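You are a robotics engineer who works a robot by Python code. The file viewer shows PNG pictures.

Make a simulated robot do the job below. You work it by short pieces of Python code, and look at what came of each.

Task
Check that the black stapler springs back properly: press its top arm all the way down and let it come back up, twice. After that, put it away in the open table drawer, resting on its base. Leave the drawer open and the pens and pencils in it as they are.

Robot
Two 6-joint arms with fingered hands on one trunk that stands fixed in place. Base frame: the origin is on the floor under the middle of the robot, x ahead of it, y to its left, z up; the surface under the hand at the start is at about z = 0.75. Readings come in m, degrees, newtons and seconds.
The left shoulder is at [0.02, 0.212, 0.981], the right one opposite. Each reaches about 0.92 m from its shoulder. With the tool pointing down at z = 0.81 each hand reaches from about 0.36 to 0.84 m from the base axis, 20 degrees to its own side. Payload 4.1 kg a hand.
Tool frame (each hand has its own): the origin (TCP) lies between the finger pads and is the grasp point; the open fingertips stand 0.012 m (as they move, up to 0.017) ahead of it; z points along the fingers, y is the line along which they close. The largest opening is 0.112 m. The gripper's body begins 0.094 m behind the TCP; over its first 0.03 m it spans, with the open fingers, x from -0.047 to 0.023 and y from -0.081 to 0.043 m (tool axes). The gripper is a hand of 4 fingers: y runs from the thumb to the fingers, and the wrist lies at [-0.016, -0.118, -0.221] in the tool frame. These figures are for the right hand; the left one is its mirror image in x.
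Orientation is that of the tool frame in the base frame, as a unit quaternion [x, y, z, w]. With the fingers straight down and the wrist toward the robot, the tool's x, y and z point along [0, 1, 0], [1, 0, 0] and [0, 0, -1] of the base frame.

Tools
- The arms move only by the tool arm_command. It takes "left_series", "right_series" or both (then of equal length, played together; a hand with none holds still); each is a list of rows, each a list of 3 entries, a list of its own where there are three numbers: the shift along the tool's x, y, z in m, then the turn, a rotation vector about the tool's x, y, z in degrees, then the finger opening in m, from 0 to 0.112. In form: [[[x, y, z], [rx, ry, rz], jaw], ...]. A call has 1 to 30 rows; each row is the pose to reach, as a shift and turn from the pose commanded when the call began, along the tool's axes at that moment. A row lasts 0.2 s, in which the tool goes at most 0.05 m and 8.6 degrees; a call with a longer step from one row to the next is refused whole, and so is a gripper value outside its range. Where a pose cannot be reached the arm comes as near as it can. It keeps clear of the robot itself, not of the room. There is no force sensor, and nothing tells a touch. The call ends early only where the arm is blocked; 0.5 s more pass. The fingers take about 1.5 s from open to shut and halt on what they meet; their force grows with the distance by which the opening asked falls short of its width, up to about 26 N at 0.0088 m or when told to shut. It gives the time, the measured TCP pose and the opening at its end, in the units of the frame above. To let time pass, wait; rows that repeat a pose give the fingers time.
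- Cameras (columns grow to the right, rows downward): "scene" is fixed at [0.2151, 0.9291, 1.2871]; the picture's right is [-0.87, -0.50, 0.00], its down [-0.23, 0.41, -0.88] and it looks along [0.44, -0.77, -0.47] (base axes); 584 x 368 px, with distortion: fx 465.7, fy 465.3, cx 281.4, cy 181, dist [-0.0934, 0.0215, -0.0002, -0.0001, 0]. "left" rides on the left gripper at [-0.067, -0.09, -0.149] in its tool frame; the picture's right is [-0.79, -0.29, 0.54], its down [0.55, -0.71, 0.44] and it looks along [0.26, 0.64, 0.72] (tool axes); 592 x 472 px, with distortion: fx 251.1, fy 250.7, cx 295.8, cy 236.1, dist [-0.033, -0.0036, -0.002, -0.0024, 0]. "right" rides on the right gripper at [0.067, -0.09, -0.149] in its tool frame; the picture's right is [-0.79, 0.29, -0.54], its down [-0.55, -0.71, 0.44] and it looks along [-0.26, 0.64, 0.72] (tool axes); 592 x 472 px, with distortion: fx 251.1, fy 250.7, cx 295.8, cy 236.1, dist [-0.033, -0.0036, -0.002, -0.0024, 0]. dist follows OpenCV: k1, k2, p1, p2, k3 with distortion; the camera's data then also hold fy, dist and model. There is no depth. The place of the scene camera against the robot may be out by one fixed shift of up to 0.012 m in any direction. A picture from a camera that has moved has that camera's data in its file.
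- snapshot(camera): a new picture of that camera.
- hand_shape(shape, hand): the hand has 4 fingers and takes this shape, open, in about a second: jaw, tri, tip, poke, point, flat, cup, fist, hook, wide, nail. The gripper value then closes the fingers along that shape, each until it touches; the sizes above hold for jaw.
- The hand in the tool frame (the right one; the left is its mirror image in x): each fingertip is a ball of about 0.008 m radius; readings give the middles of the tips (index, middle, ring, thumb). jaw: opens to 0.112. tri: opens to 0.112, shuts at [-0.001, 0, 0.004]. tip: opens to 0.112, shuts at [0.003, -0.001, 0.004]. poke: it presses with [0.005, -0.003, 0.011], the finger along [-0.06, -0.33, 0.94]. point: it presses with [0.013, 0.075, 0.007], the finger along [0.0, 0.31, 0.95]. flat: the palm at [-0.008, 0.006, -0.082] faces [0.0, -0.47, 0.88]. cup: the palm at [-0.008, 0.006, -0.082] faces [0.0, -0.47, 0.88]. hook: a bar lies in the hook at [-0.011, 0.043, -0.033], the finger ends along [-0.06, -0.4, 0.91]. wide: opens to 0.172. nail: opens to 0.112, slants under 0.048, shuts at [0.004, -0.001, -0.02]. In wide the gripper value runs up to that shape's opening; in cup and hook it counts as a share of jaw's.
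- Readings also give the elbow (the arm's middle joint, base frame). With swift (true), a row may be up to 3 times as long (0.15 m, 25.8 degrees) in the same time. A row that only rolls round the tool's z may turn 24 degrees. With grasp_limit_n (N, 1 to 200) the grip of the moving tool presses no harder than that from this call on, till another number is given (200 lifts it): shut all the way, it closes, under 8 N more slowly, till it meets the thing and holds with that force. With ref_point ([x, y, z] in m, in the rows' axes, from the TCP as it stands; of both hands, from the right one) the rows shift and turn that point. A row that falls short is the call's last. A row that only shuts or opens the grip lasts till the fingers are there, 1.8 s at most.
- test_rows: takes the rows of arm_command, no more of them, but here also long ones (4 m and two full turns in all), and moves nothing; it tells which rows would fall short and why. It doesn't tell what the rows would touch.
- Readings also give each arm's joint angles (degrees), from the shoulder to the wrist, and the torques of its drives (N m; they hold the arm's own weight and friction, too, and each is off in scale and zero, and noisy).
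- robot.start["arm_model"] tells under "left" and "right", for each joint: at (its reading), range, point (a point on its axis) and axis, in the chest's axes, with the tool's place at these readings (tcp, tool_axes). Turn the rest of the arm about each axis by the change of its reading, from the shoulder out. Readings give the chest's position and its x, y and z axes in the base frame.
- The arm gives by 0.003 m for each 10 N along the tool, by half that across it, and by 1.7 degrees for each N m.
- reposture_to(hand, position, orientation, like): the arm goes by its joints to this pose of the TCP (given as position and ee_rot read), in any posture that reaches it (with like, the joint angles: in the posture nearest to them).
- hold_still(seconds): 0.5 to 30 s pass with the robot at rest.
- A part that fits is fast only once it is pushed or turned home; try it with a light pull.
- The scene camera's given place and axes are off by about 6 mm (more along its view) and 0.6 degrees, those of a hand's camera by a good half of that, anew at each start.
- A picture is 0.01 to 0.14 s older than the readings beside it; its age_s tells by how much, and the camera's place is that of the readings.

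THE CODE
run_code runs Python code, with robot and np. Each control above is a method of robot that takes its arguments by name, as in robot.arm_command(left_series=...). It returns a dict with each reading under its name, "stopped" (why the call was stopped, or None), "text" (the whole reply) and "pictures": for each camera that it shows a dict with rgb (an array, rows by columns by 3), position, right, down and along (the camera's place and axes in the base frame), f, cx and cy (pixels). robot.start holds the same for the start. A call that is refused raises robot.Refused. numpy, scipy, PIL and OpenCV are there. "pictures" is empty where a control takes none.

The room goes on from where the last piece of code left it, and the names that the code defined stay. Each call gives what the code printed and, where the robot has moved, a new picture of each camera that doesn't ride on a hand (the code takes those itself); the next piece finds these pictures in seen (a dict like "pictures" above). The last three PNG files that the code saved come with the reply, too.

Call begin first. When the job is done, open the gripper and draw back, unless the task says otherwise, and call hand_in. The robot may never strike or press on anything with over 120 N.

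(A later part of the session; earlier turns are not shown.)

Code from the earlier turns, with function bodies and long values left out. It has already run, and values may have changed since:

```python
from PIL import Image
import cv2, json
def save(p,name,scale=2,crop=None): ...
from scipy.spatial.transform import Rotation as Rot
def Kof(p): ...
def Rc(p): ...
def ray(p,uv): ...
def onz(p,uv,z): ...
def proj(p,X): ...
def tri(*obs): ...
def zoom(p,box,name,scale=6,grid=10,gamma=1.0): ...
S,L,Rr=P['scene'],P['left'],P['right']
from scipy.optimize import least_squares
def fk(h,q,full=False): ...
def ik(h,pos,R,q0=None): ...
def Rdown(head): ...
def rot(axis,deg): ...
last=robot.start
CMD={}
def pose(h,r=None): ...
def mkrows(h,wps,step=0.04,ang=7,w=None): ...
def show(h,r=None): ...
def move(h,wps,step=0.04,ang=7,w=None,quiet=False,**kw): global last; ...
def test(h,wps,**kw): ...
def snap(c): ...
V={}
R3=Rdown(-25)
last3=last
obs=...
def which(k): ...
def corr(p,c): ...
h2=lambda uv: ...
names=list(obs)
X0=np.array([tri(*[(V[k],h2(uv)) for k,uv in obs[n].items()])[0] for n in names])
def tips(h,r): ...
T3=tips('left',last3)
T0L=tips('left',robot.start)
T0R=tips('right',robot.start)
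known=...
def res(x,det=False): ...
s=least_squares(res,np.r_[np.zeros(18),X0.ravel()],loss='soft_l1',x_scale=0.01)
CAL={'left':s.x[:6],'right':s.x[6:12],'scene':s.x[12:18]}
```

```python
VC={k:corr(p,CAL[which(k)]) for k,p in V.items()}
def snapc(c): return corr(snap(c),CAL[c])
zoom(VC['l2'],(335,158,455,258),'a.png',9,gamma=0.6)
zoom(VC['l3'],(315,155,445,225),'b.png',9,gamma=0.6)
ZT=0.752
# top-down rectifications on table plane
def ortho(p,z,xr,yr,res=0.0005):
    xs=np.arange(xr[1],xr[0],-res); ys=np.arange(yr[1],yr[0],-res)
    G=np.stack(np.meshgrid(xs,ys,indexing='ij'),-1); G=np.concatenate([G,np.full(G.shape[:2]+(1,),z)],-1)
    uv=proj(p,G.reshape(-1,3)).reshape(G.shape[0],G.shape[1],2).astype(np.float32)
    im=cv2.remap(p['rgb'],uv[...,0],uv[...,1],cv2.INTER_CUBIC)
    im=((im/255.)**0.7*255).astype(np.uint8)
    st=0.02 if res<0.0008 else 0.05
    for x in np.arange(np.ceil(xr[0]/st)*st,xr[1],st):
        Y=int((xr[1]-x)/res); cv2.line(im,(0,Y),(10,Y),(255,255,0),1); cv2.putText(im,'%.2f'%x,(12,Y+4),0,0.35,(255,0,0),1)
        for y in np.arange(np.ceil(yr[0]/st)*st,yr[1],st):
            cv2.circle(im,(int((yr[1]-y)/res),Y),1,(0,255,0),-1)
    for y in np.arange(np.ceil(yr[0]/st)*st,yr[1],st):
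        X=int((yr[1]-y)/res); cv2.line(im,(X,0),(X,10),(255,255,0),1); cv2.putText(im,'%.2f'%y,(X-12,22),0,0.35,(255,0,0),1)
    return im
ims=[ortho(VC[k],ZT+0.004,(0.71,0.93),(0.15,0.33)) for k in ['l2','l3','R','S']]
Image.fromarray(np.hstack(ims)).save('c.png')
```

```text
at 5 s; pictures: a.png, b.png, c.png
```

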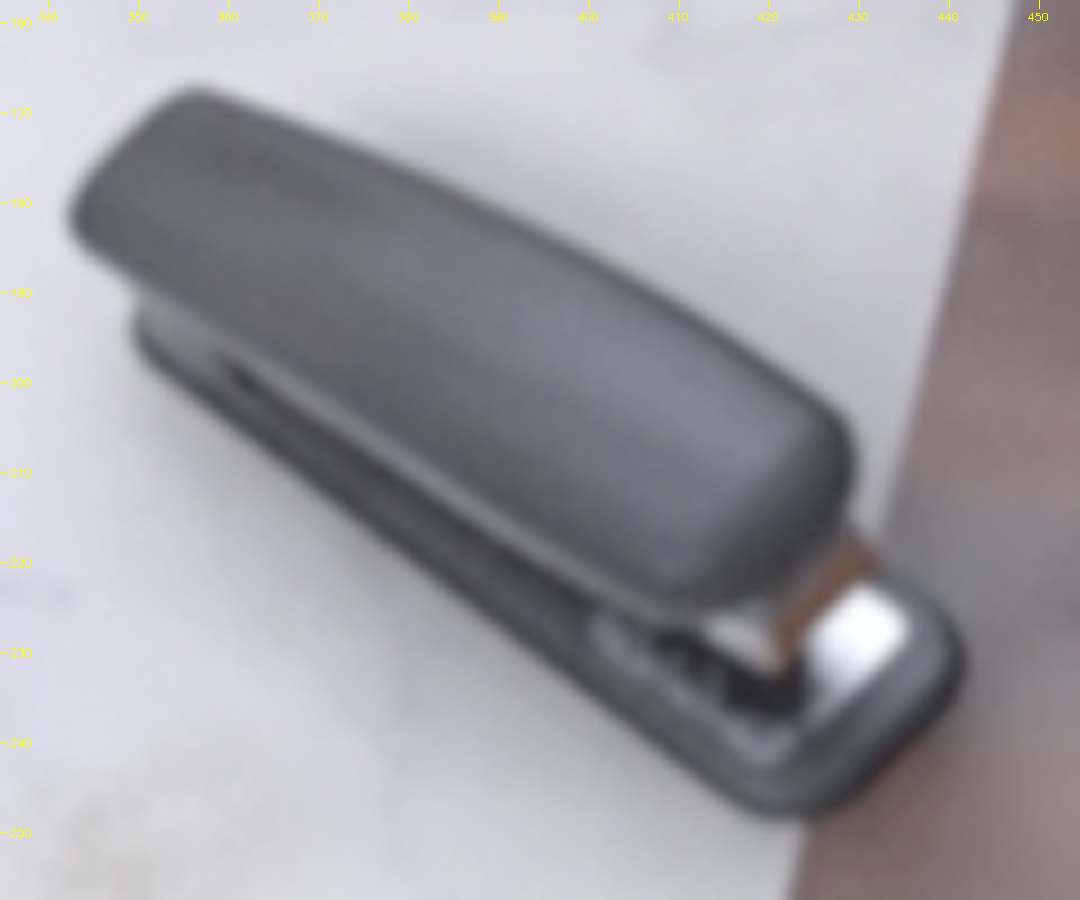

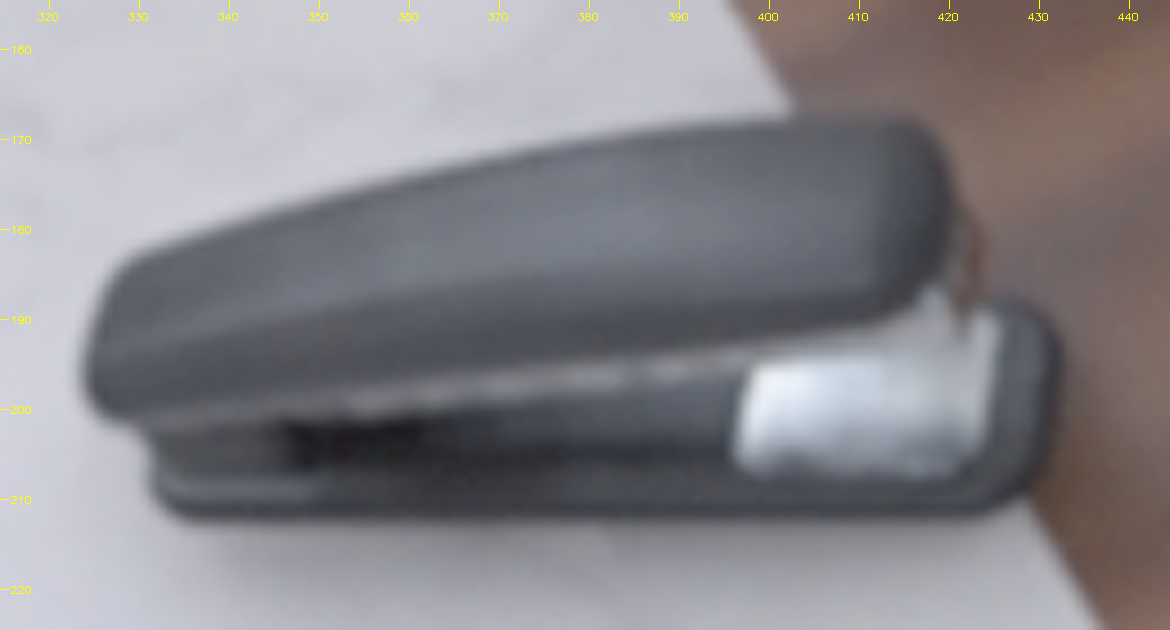

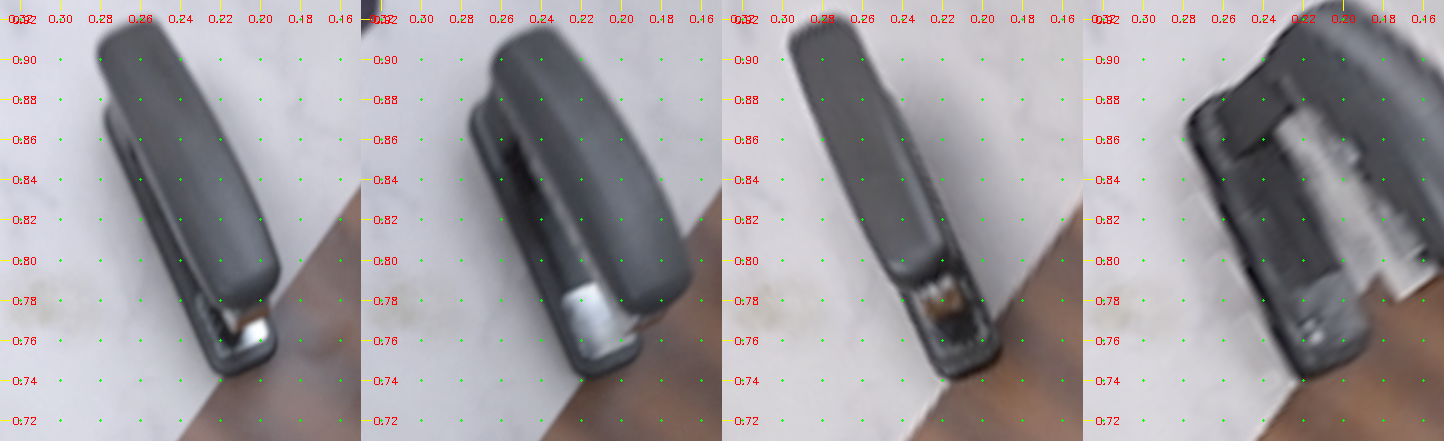

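```python
HD=23.4
F0=np.array([0.7465,0.2045,ZT]); U=np.array([np.cos(np.radians(HD)),np.sin(np.radians(HD)),0]); N=np.array([-U[1],U[0],0]); Z=np.array([0,0,1.])
def side(p,off,res=0.00025,F=None,u=None,zr=(-0.01,0.09),sr=(-0.02,0.17),gamma=0.6):
    F=F0 if F is None else F; u=U if u is None else u; n=np.array([-u[1],u[0],0])
    ss=np.arange(sr[1],sr[0],-res); zs=np.arange(zr[1],zr[0],-res)
    G=F+off*n+ss[None,:,None]*u+zs[:,None,None]*Z
    uv=proj(p,G.reshape(-1,3)).reshape(G.shape[0],G.shape[1],2).astype(np.float32)
    im=cv2.remap(p['rgb'],uv[...,0],uv[...,1],cv2.INTER_CUBIC); im=((im/255.)**gamma*255).astype(np.uint8)
    for s_ in np.arange(0,sr[1],0.01):
        X=int((sr[1]-s_)/res); cv2.putText(im,'%d'%round(s_*1000),(X-8,12),0,0.35,(255,0,0),1)
        for z in np.arange(0,zr[1],0.01):
            Y=int((zr[1]-z)/res); cv2.circle(im,(X,Y),1,(0,255,0),-1); cv2.putText(im,'%d'%round(z*1000),(2,Y+4),0,0.35,(255,0,0),1)
    return im
Image.fromarray(np.vstack([np.hstack([side(VC['S'],0.016),side(VC['S'],0.0)]),np.hstack([side(VC['l3'],0.016),side(VC['l3'],0.0)])])).save('a.png')
ims=[ortho(VC[k],ZT+0.048,(0.71,0.93),(0.15,0.33)) for k in ['l2','l3','R','L']]
Image.fromarray(np.hstack(ims)).save('c.png')
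```

```text
at 5 s; pictures: a.png, c.png
```

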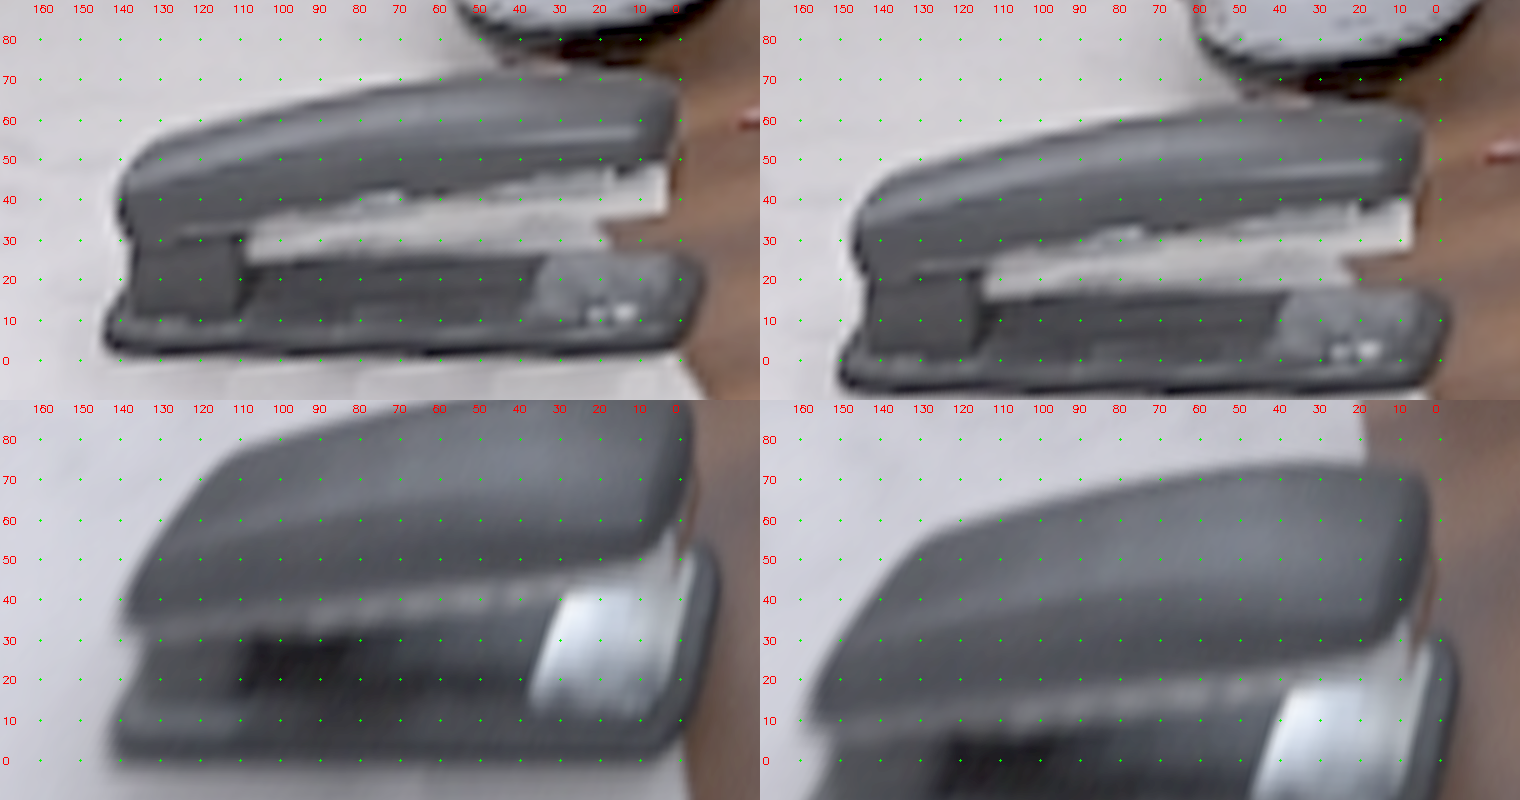

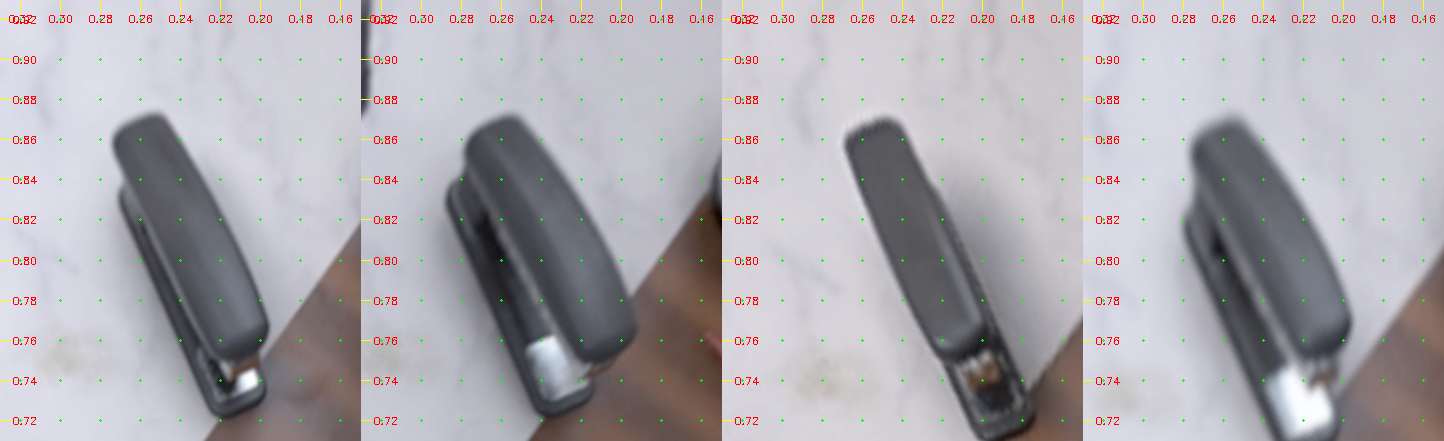

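```python
def shape(h,s):
    global last
    r=robot.hand_shape(shape=s,hand=h); last=r; print(r[h+'_shape'],r[h+'_width'],r[h+'_fingertips']); return r
RP=Rdown(HD)@rot([1,0,0],-14)
print('finger dir',RP@np.array([0.06,-0.33,0.94]))
PT=np.array([-0.005,-0.003,0.011])
C0=F0+0.030*U+0.059*Z
hover=C0+0.07*Z-RP@PT
print(hover,ik('left',hover,RP,[0,50,0,80,-100,30,100]))
test('left',[((0.70,0.30,0.94),Rdown(5)),((hover[0]-0.02,hover[1],0.92),RP),(hover,RP),(C0-0.04*Z-RP@PT,RP)])
move('left',[((0.70,0.30,0.94),Rdown(5))])
r=shape('left','poke'); print(r['text'])
```

```text
finger dir [-0.10898825  0.01821352 -0.99191221]
[0.77227611 0.2211024  0.89239902] (array([ -6.3,  53.6,   0. ,  78.3, -97.4,  35.9, 101.4]), 0.0)
every row is in reach
left fingertips at the last pose, as now bent (base frame): [[0.834, 0.236, 0.795], [0.826, 0.257, 0.795], [0.816, 0.278, 0.799], [0.716, 0.197, 0.766]]
left t 6.3 pos [0.7004 0.3011 0.941 ] err mm [0.4 1.1 1. ] rot err [ 0.3 -0.3  0.1] w 0.112 stopped None 
   q [-2.2, 41.1, 0.0, 75.4, -42.0, 31.5, 30.5] tau [-6.92, -21.36, -0.08, -7.18, -0.96, -1.02, -0.01]
poke 0.0003 [[-0.005, -0.0091, 0.0007], [0.0111, -0.013, -0.0308], [0.028, -0.0186, -0.0388], [-0.0174, 0.0029, -0.0389]]
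time: 7.9
left_position: [0.7005, 0.3016, 0.9409]
left_ee_rot: [0.676, 0.737, 0.004, 0.0]
left_width: 0.0003
left_shape: poke
left_fingertips: [[-0.005, -0.0091, 0.0007], [0.0111, -0.013, -0.0308], [0.028, -0.0186, -0.0388], [-0.0174, 0.0029, -0.0389]]
left_joint angles: [-2.1, 41.1, 0.0, 75.3, -41.7, 31.5, 30.2]
left_joint torques: [-6.89, -21.38, -0.23, -7.4, -1.01, -0.79, -0.01]
left_elbow: [0.2927, 0.2913, 1.2246]
right_position: [0.5429, -0.0002, 1.0187]
right_ee_rot: [0.574, 0.819, 0.0, 0.0]
right_width: 0.1118
right_shape: jaw
right_fingertips: [[0.0108, 0.0627, 0.0035], [-0.0119, 0.0645, 0.004], [-0.0345, 0.0645, -0.0006], [-0.0008, -0.0632, 0.002]]
right_joint angles: [-34.5, 28.6, 0.0, 101.9, -47.8, 31.5, 46.1]
right_joint torques: [-4.96, -12.3, -0.24, -7.01, -0.9, -0.81, 0.08]
right_elbow: [0.1934, -0.2074, 1.3112]
chest position: [-0.0006, -0.0006, 0.981]
chest axes: [[1.0, 0.0, 0.0], [0.0, 1.0, 0.0], [0.0, 0.0, 1.0]]
at 8 s; pictures: scene
```

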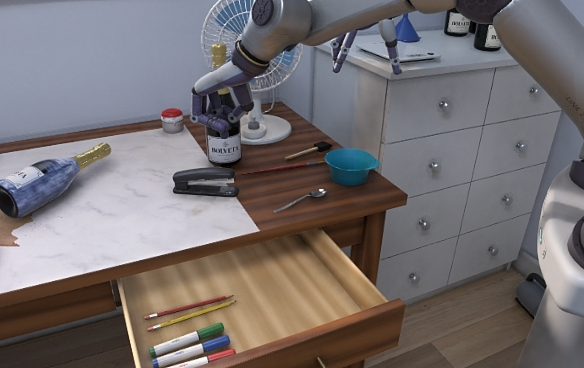

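```python
move('left',[((hover[0]-0.02,hover[1]+0.01,0.925),RP)],w=0.0)
print(last['left_fingertips'])
TIP=np.array(last['left_fingertips'][0])
def tcp_for_tip(c,R=None): 
    R=RP if R is None else R
    return np.array(c)-R@TIP
move('left',[(tcp_for_tip(C0+Z*(0.008+0.03)),RP)],step=0.02)
print(last['left_fingertips'],tips('left',last).round(4),C0)
a=snapc('left');b=snapc('scene');c=snapc('right')
def mark(p,X,col=(255,0,0)):
    q=dict(p); im=p['rgb'].copy()
    for uv in proj(p,X): 
        if 0<=uv[0]<im.shape[1]-1 and 0<=uv[1]<im.shape[0]-1: im[int(round(uv[1])),int(round(uv[0]))]=col
    q['rgb']=im; return q
def around(p,X,name,half=60,scale=7,gamma=.65,marks=None):
    u,v=proj(p,X)[0].astype(int); H,Wd=p['rgb'].shape[:2]
    if marks is not None: p=mark(p,marks)
    zoom(p,(max(0,u-half),max(0,v-half),min(Wd,u+half),min(H,v+half)),name,scale,gamma=gamma)
M=np.vstack([tips('left',last)[:1],C0])
around(a,C0,'a.png',110,4,marks=M);around(b,C0,'b.png',60,7,marks=M);around(c,C0,'c.png',60,7,marks=M)
```

```text
left t 9.2 pos [0.7527 0.2318 0.9247] err mm [ 0.4  0.7 -0.3] rot err [-0.1  0.   0. ] w 0.0003 stopped None 
   q [-6.8, 47.7, 0.0, 83.6, -96.2, 36.0, 100.3] tau [-6.85, -21.95, -0.24, -7.39, -0.9, 0.07, 0.01]
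[[-0.0068, 0.0, 0.0035], [0.0105, -0.016, -0.0347], [0.0272, -0.0211, -0.0446], [-0.0068, -0.0039, -0.045]]
left t 10.4 pos [0.7711 0.2226 0.8537] err mm [0.5 0.3 1.3] rot err [-0.1  0.1 -0.1] w 0.0003 stopped None 
   q [-3.9, 56.0, 0.0, 80.4, -105.7, 34.9, 109.6] tau [-7.46, -23.85, -0.25, -6.69, -0.87, 0.26, 0.08]
[[-0.0068, 0.0, 0.0035], [0.0105, -0.016, -0.0347], [0.0272, -0.0211, -0.0446], [-0.0068, -0.0039, -0.045]] [[0.7746 0.2167 0.8503]
 [0.745  0.2228 0.8835]
 [0.7317 0.2353 0.8919]
 [0.7603 0.2106 0.8964]] [0.77403264 0.21641444 0.811     ]
at 10 s; pictures: scene, a.png, b.png, c.png
```

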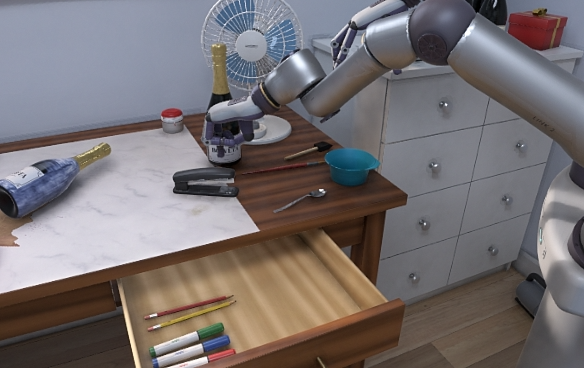

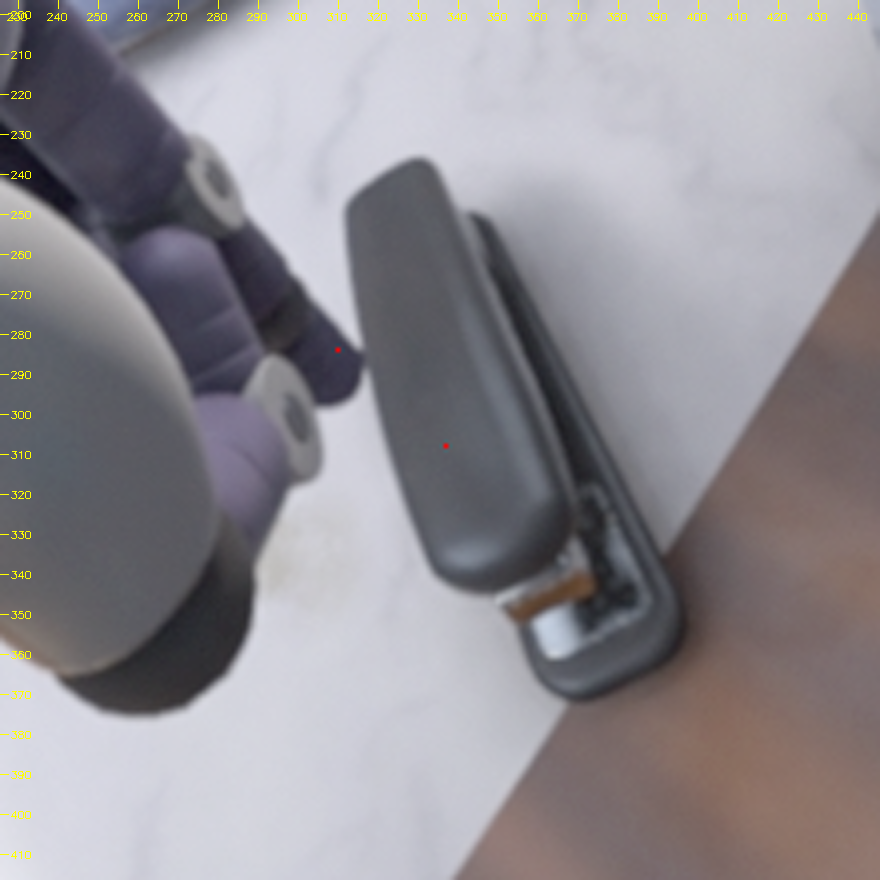

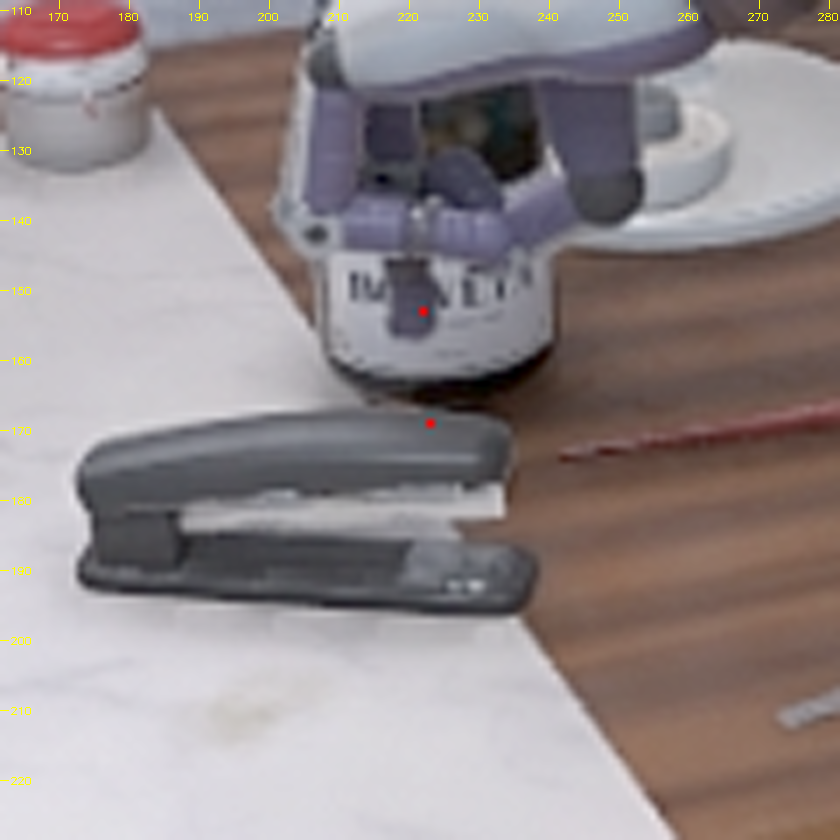

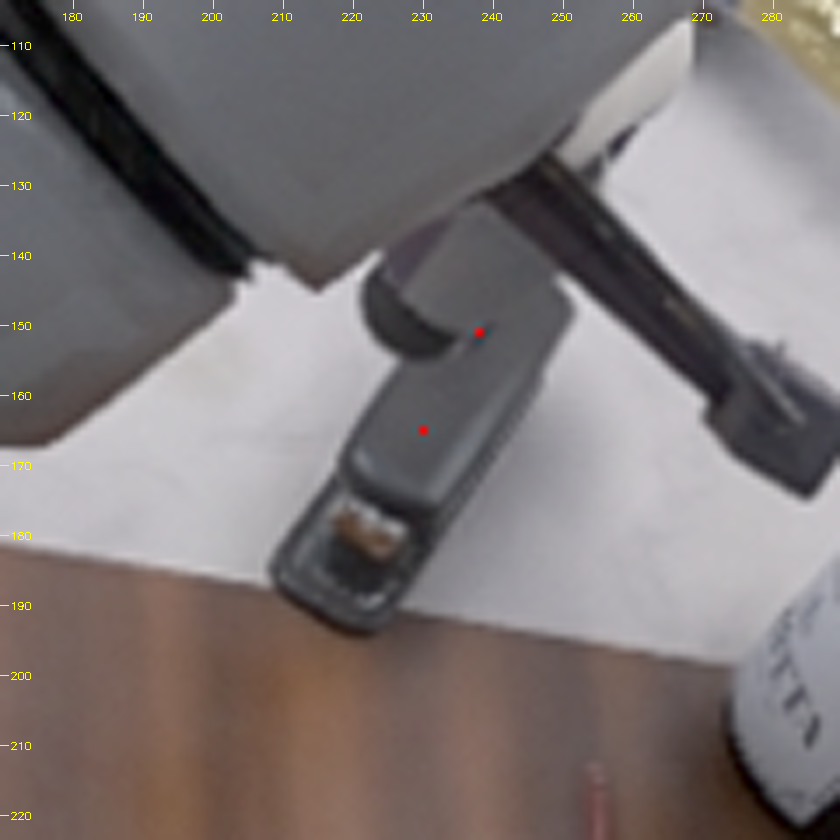

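```python
def force(h,r,r0):
    q=r[h+'_joint angles']; p,R,pts,ax=fk(h,q,True)
    J=np.array([np.cross(ax[i],p-pts[i]) for i in range(7)])
    d=np.array(r[h+'_joint torques'])-np.array(r0[h+'_joint torques'])
    idx=[0,1,3,4,5]; w=np.array([1,1,1,3,3])
    return -np.linalg.lstsq(J[idx]*w[:,None],d[idx]*w,rcond=None)[0].round(1)
strip=[]
def step(zc,pic=True,st=0.004):
    c=C0.copy(); c[2]=zc
    r=move('left',[(tcp_for_tip(c),RP)],step=st,quiet=True)
    p,R=pose('left'); t=tips('left',r)[0]
    print('aim %.4f tip %s tcp err %s rot %s tipT %s F %s stop %s'%(zc,t.round(4),((p-CMD['left'][0])*1000).round(1),Rot.from_matrix(R@RP.T).as_rotvec(degrees=True).round(1),r['left_fingertips'][0],force('left',r,REF) if REF else None,r['stopped']))
    if pic:
        s_=snapc('scene'); im=side(s_,0.0,res=0.0004,zr=(-0.015,0.085)); cv2.putText(im,'%.3f'%zc,(30,30),0,0.6,(255,255,0),2); strip.append(im)
    return r
def sheet(name,cols=3):
    ims=strip+[np.zeros_like(strip[0])]*((-len(strip))%cols)
    Image.fromarray(np.vstack([np.hstack(ims[i:i+cols]) for i in range(0,len(ims),cols)])).save(name)
REF=None
REF=step(0.826,st=0.01)
for zc in [0.818,0.812,0.806]: step(zc)
sheet('a.png',2)
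a=snapc('left'); around(a,C0,'b.png',110,4)
```

```text
aim 0.8260 tip [0.7744 0.2165 0.8265] tcp err [0.3 0.1 0.5] rot [-0.1 -0.  -0.2] tipT [-0.0068, 0.0, 0.0035] F None stop None
aim 0.8180 tip [0.774  0.217  0.8191] tcp err [-0.1  0.6  1.1] rot [-0.1 -0.  -0.2] tipT [-0.0068, 0.0, 0.0035] F [ 0.8 -0.2 -0.9] stop None
aim 0.8120 tip [0.7731 0.2157 0.8144] tcp err [ 0.8 -0.3  2.1] rot [-0.2 -0.   0. ] tipT [-0.0064, -0.0017, 0.0028] F [-0.4 -0.3  1.9] stop None
aim 0.8060 tip [0.7727 0.2169 0.8081] tcp err [0.3 0.3 2. ] rot [-0.1 -0.  -0.2] tipT [-0.0059, -0.0014, 0.0031] F [-3.8 -0.8  4.9] stop None
at 14 s; pictures: scene, a.png, b.png
```

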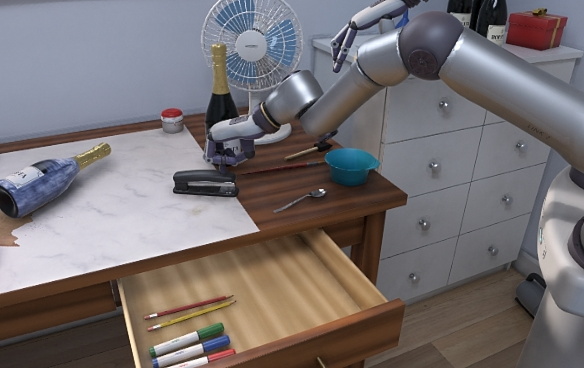

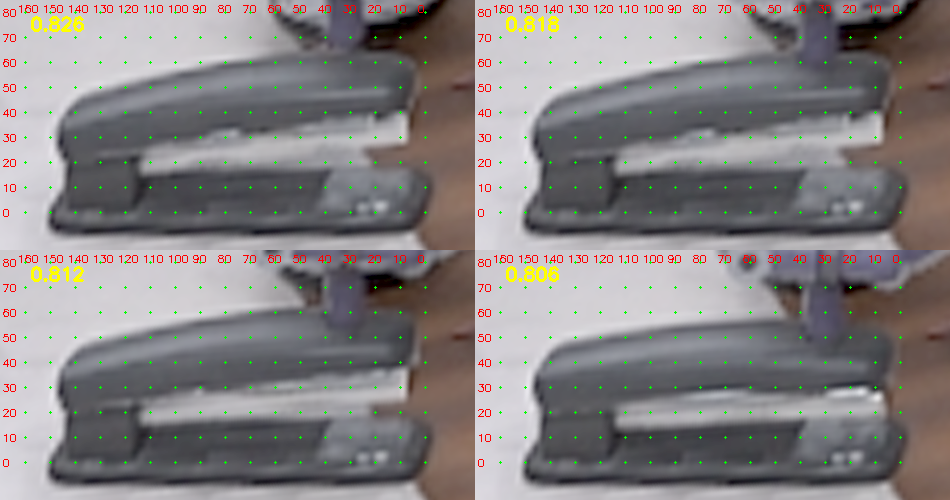

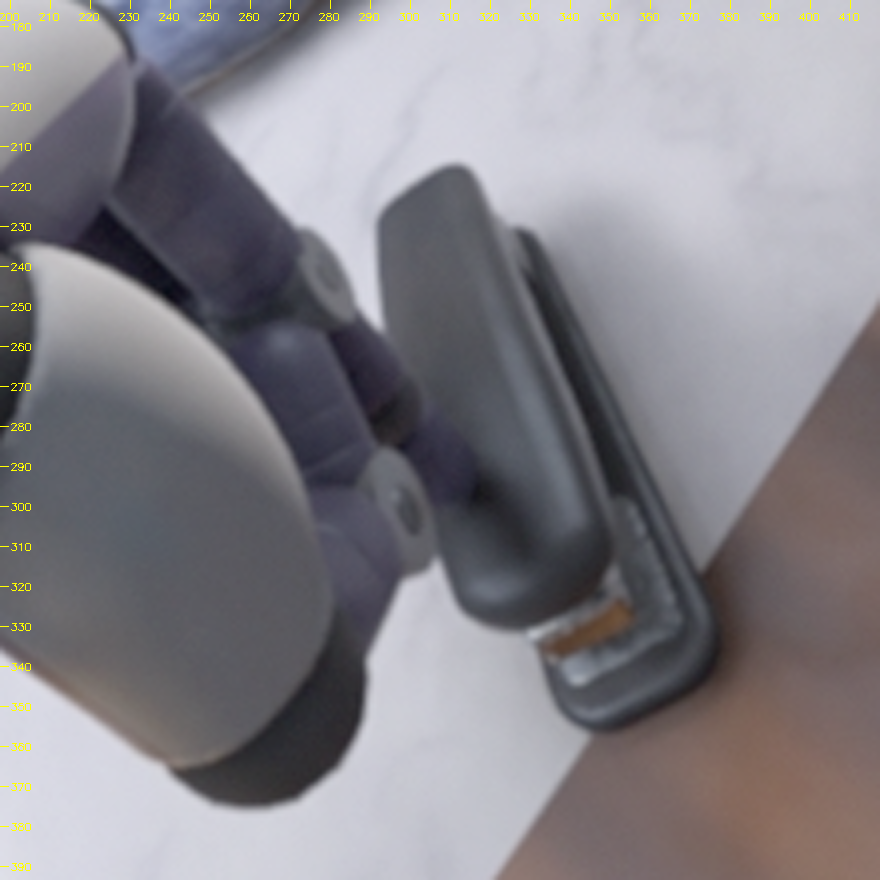

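```python
strip=[]
for zc in [0.801,0.796,0.792,0.788]:
    r=step(zc)
    if r['stopped'] or force('left',r,REF)[2]>25: break
sheet('a.png',2)
a=snapc('left'); around(a,C0,'b.png',110,4)
```

```text
aim 0.8010 tip [0.7728 0.2167 0.8036] tcp err [-0.4 -0.   2.3] rot [-0.3 -0.1 -0.2] tipT [-0.0062, -0.0006, 0.0031] F [-3.3 -1.   5.1] stop None
aim 0.7960 tip [0.7735 0.2176 0.7996] tcp err [0.3 0.9 3.3] rot [-0.2 -0.1 -0.2] tipT [-0.0062, -0.0006, 0.0031] F [-2.2 -1.2  7.5] stop None
aim 0.7920 tip [0.7724 0.2175 0.798 ] tcp err [0.5 1.  7.2] rot [-0.3 -0.5 -0.1] tipT [-0.0058, -0.0022, 0.0042] F [-4.9 -1.  14.4] stop None
aim 0.7880 tip [0.7722 0.2174 0.7994] tcp err [ 0.3  0.9 12.6] rot [-0.3 -0.8 -0. ] tipT [-0.0058, -0.0022, 0.0042] F [-3.7 -0.9 19.6] stop None
at 17 s; pictures: scene, a.png, b.png
```

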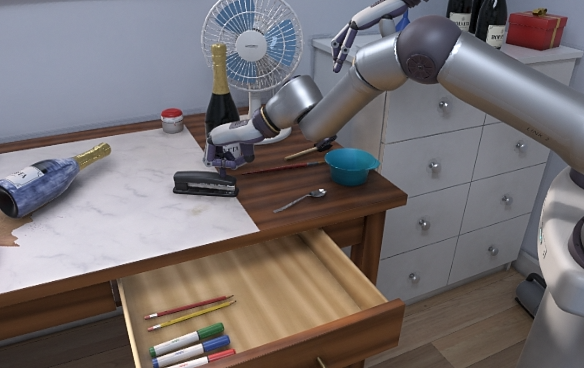

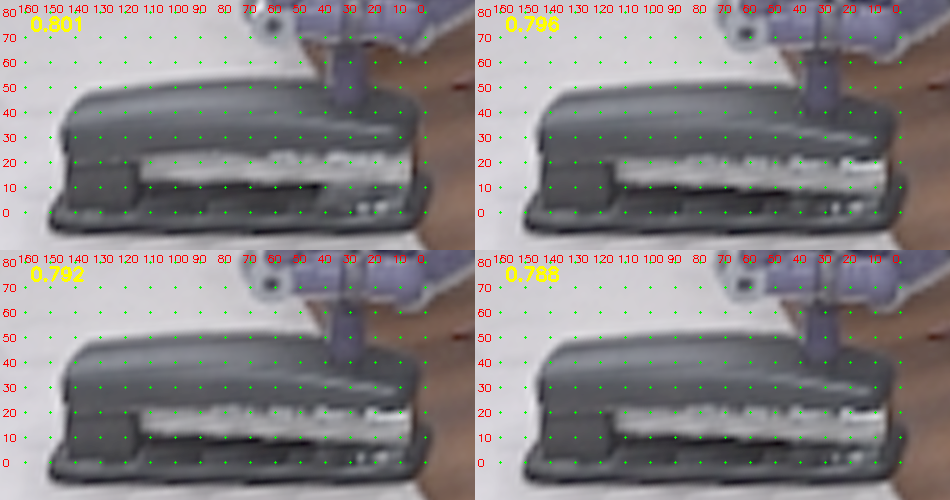

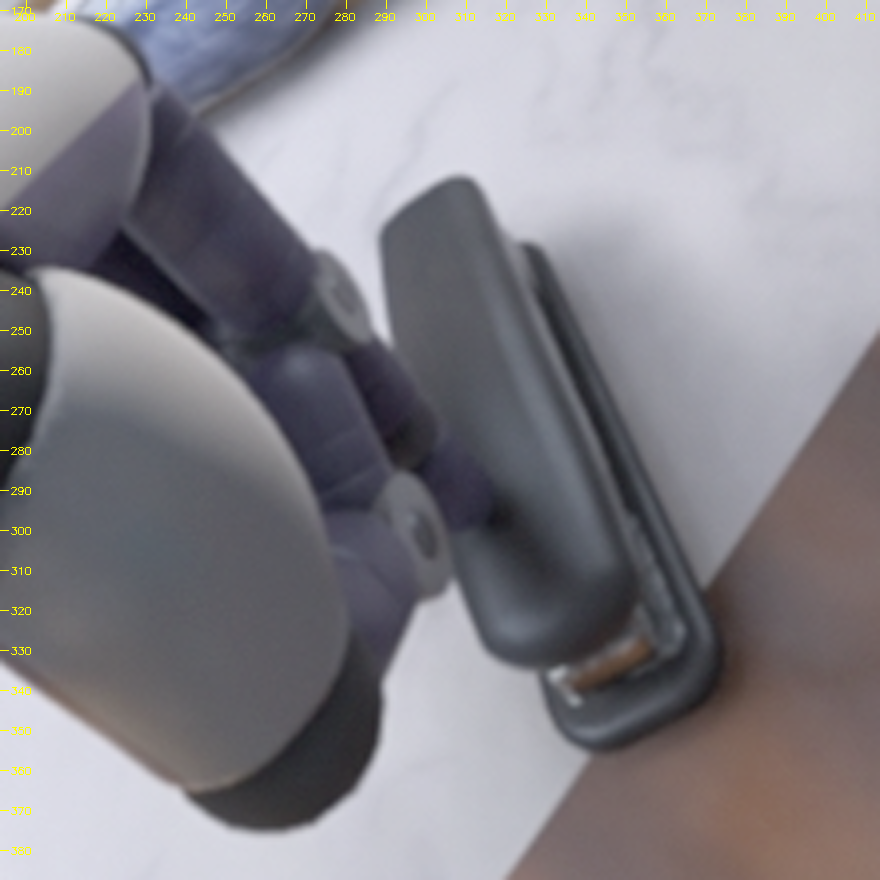

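```python
strip=[]
r=step(0.784)
a=snapc('left'); around(a,C0,'b.png',110,4)
s_=snapc('scene'); around(s_,F0+0.06*U+0.03*Z,'c.png',45,10)
r=step(0.800,st=0.004)
r=step(0.835,st=0.005)
last=robot.hold_still(seconds=1.0)
s_=snapc('scene'); strip.append(side(s_,0.0,res=0.0004,zr=(-0.015,0.085)))
sheet('a.png',2)
```

```text
aim 0.7840 tip [0.7721 0.2172 0.8015] tcp err [ 0.7  1.  16.3] rot [-0.3 -1.2 -0.1] tipT [-0.0059, -0.0022, 0.0018] F [-6.  -0.2 26.6] stop None
aim 0.8000 tip [0.7731 0.216  0.8025] tcp err [-0.1 -0.4  2. ] rot [-0.4 -0.2 -0.2] tipT [-0.0064, -0.0007, 0.0029] F [ 1.  -0.7  4. ] stop None
aim 0.8350 tip [0.7739 0.2188 0.8361] tcp err [-0.3  1.3  1.1] rot [-0.3 -0.1 -0.2] tipT [-0.0058, 0.0006, 0.0037] F [-1.2  0.2  0.4] stop None
at 22 s; pictures: scene, b.png, c.png, a.png
```

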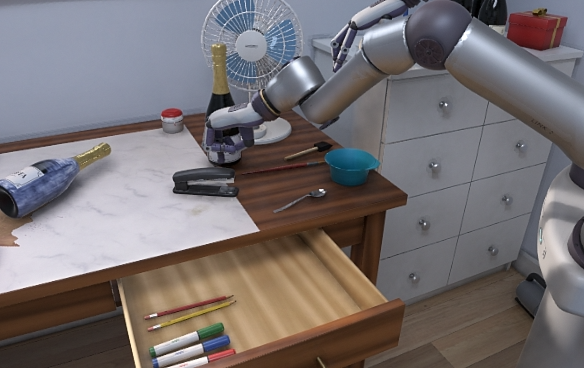

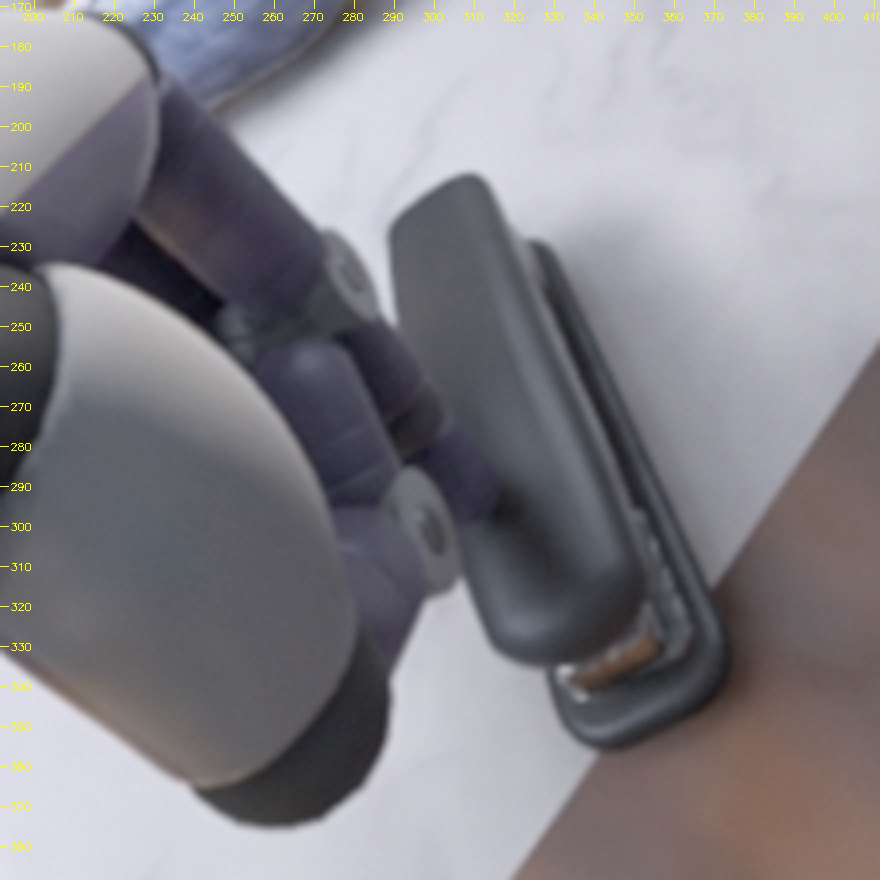

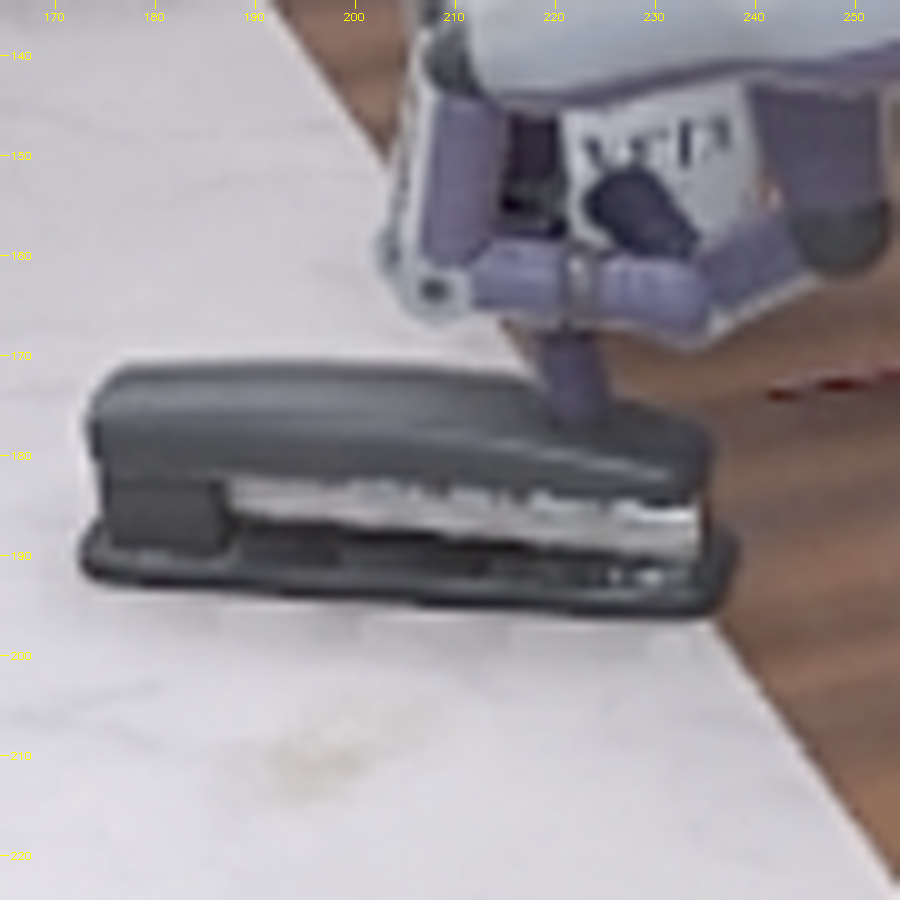

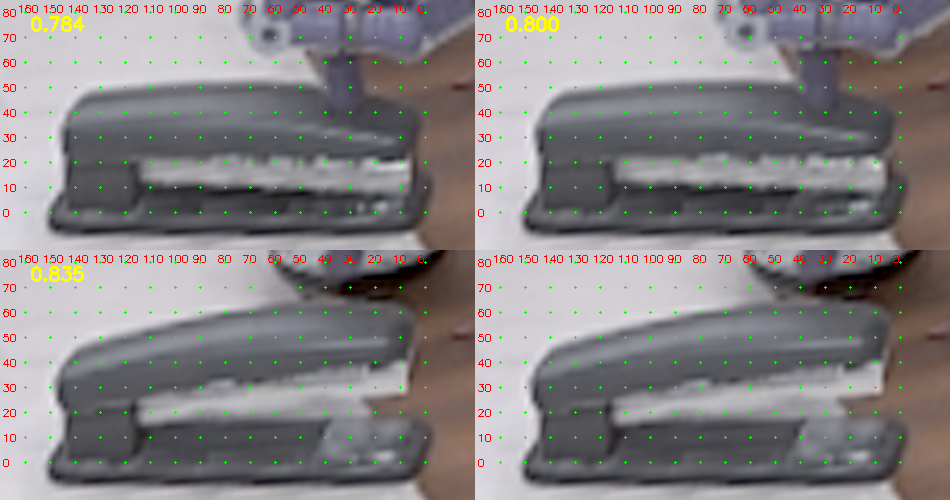

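```python
strip=[]
r=step(0.820,pic=False,st=0.008)
r=step(0.796,st=0.004)
r=step(0.786,st=0.003)
last=robot.hold_still(seconds=0.5)
s_=snapc('scene'); around(s_,F0+0.06*U+0.03*Z,'c.png',45,10)
r=step(0.835,st=0.005)
r=step(0.89,st=0.02)
sheet('a.png',2)
```

```text
aim 0.8200 tip [0.7736 0.2187 0.8208] tcp err [-0.6  1.2  0.8] rot [-0.1 -0.  -0.2] tipT [-0.0058, 0.0006, 0.0037] F [-1.  -0.3  0.7] stop None
aim 0.7960 tip [0.7717 0.2161 0.8008] tcp err [0.4 0.2 4.6] rot [-0.3 -0.2 -0.2] tipT [-0.0062, -0.0026, 0.0027] F [-0.5 -0.9  6.7] stop None
aim 0.7860 tip [0.7717 0.2167 0.8019] tcp err [ 1.4  1.  15. ] rot [-0.4 -1.  -0.1] tipT [-0.0059, -0.0034, 0.0018] F [-4.6 -0.4 22.8] stop None
aim 0.8350 tip [0.7726 0.2176 0.8355] tcp err [-1.   0.5 -0.1] rot [-0.2 -0.1 -0.2] tipT [-0.006, 0.0, 0.0029] F [-2.7 -0.2  1.1] stop None
aim 0.8900 tip [0.7745 0.2167 0.893 ] tcp err [ 0.9 -0.4  2.4] rot [-0.2 -0.1 -0.2] tipT [-0.006, 0.0, 0.0029] F [-3.3 -0.1  1.1] stop None
at 29 s; pictures: scene, c.png, a.png
```

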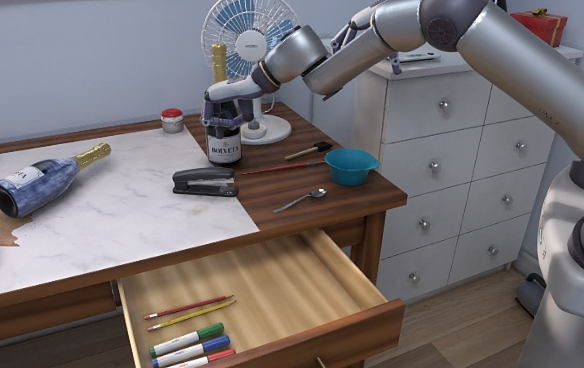

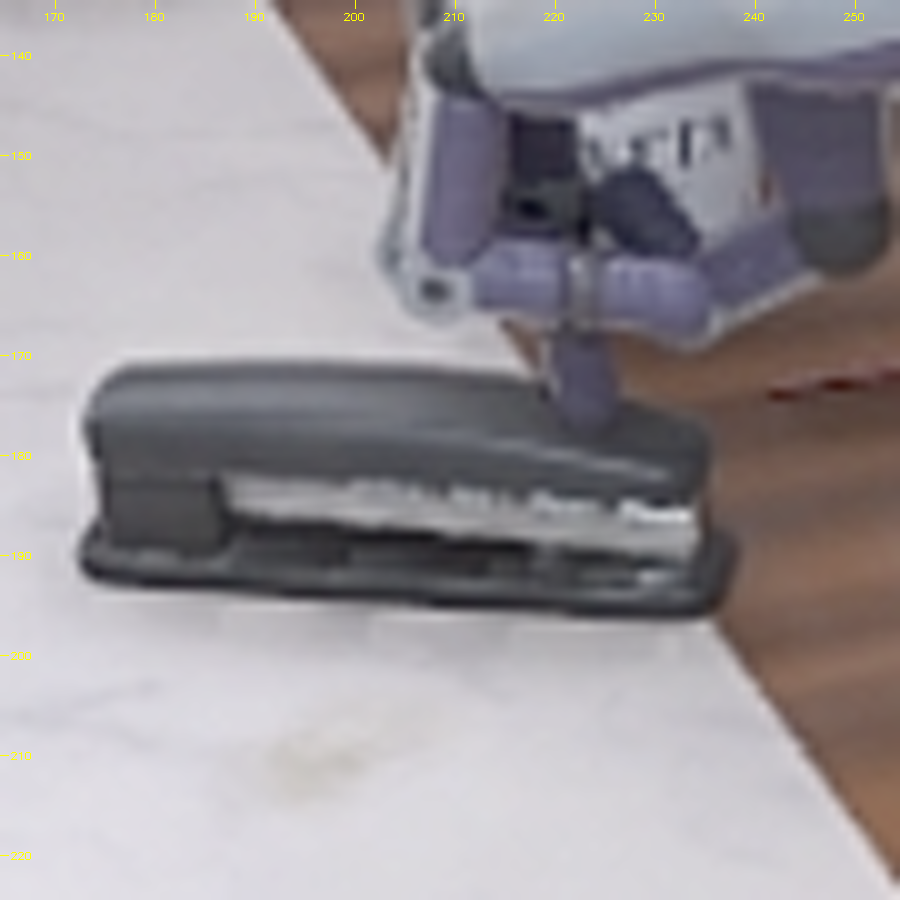

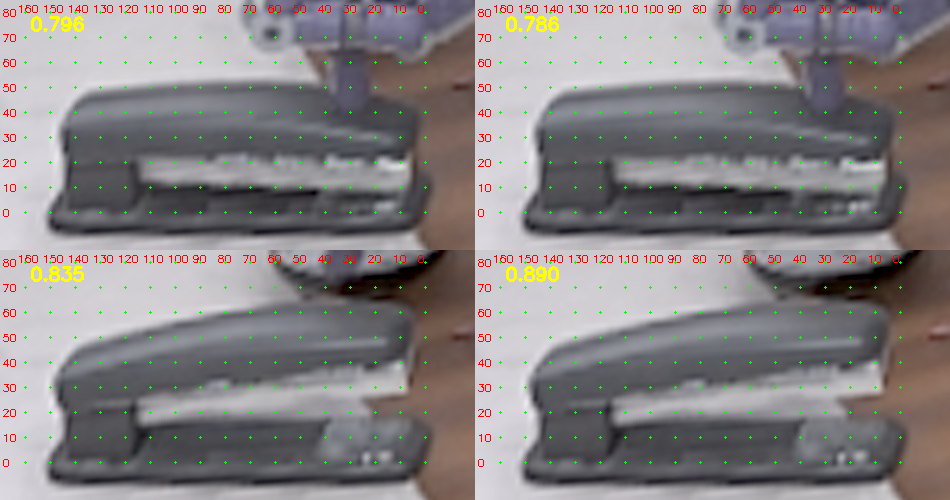

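```python
def T(**k): return tri(*[(VC[a],h2(b)) for a,b in k.items()])
print('RF top',T(S=(772,602),L=(917,714),l1=(904,941)))
print('LF top',T(L=(576,531),l2=(381,879)))
print('panel R top',T(S=(808,611),L=(924,746)), 'panel L',T(L=(555,540),l2=(346,893)))
ims=[ortho(VC[k],0.712,(0.25,0.85),(0.0,0.65),0.001) for k in ['L','S']]
Image.fromarray(np.hstack(ims)).save('a.png')
ims=[ortho(VC[k],0.634,(0.25,0.85),(0.0,0.65),0.001) for k in ['L','l1']]
Image.fromarray(np.hstack(ims)).save('b.png')
ims=[ortho(VC[k],ZT,(0.25,0.95),(-0.1,0.65),0.001) for k in ['L','R']]
Image.fromarray(np.hstack(ims)).save('c.png')
```

```text
RF top (array([0.3517, 0.3187, 0.7066]), [array([2.4, 1.3]), array([-0.3, -4.3]), array([-0.6,  2.2])])
LF top (array([0.5944, 0.6648, 0.7093]), [array([-0.1, -0.1]), array([0.2, 0.1])])
panel R top (array([0.3226, 0.3211, 0.7141]), [array([0.8, 0.2]), array([-0.4, -0.9])]) panel L (array([0.5866, 0.6961, 0.7172]), [array([-0.7, -0.5]), array([1.2, 0.7])])
at 29 s; pictures: a.png, b.png, c.png
```

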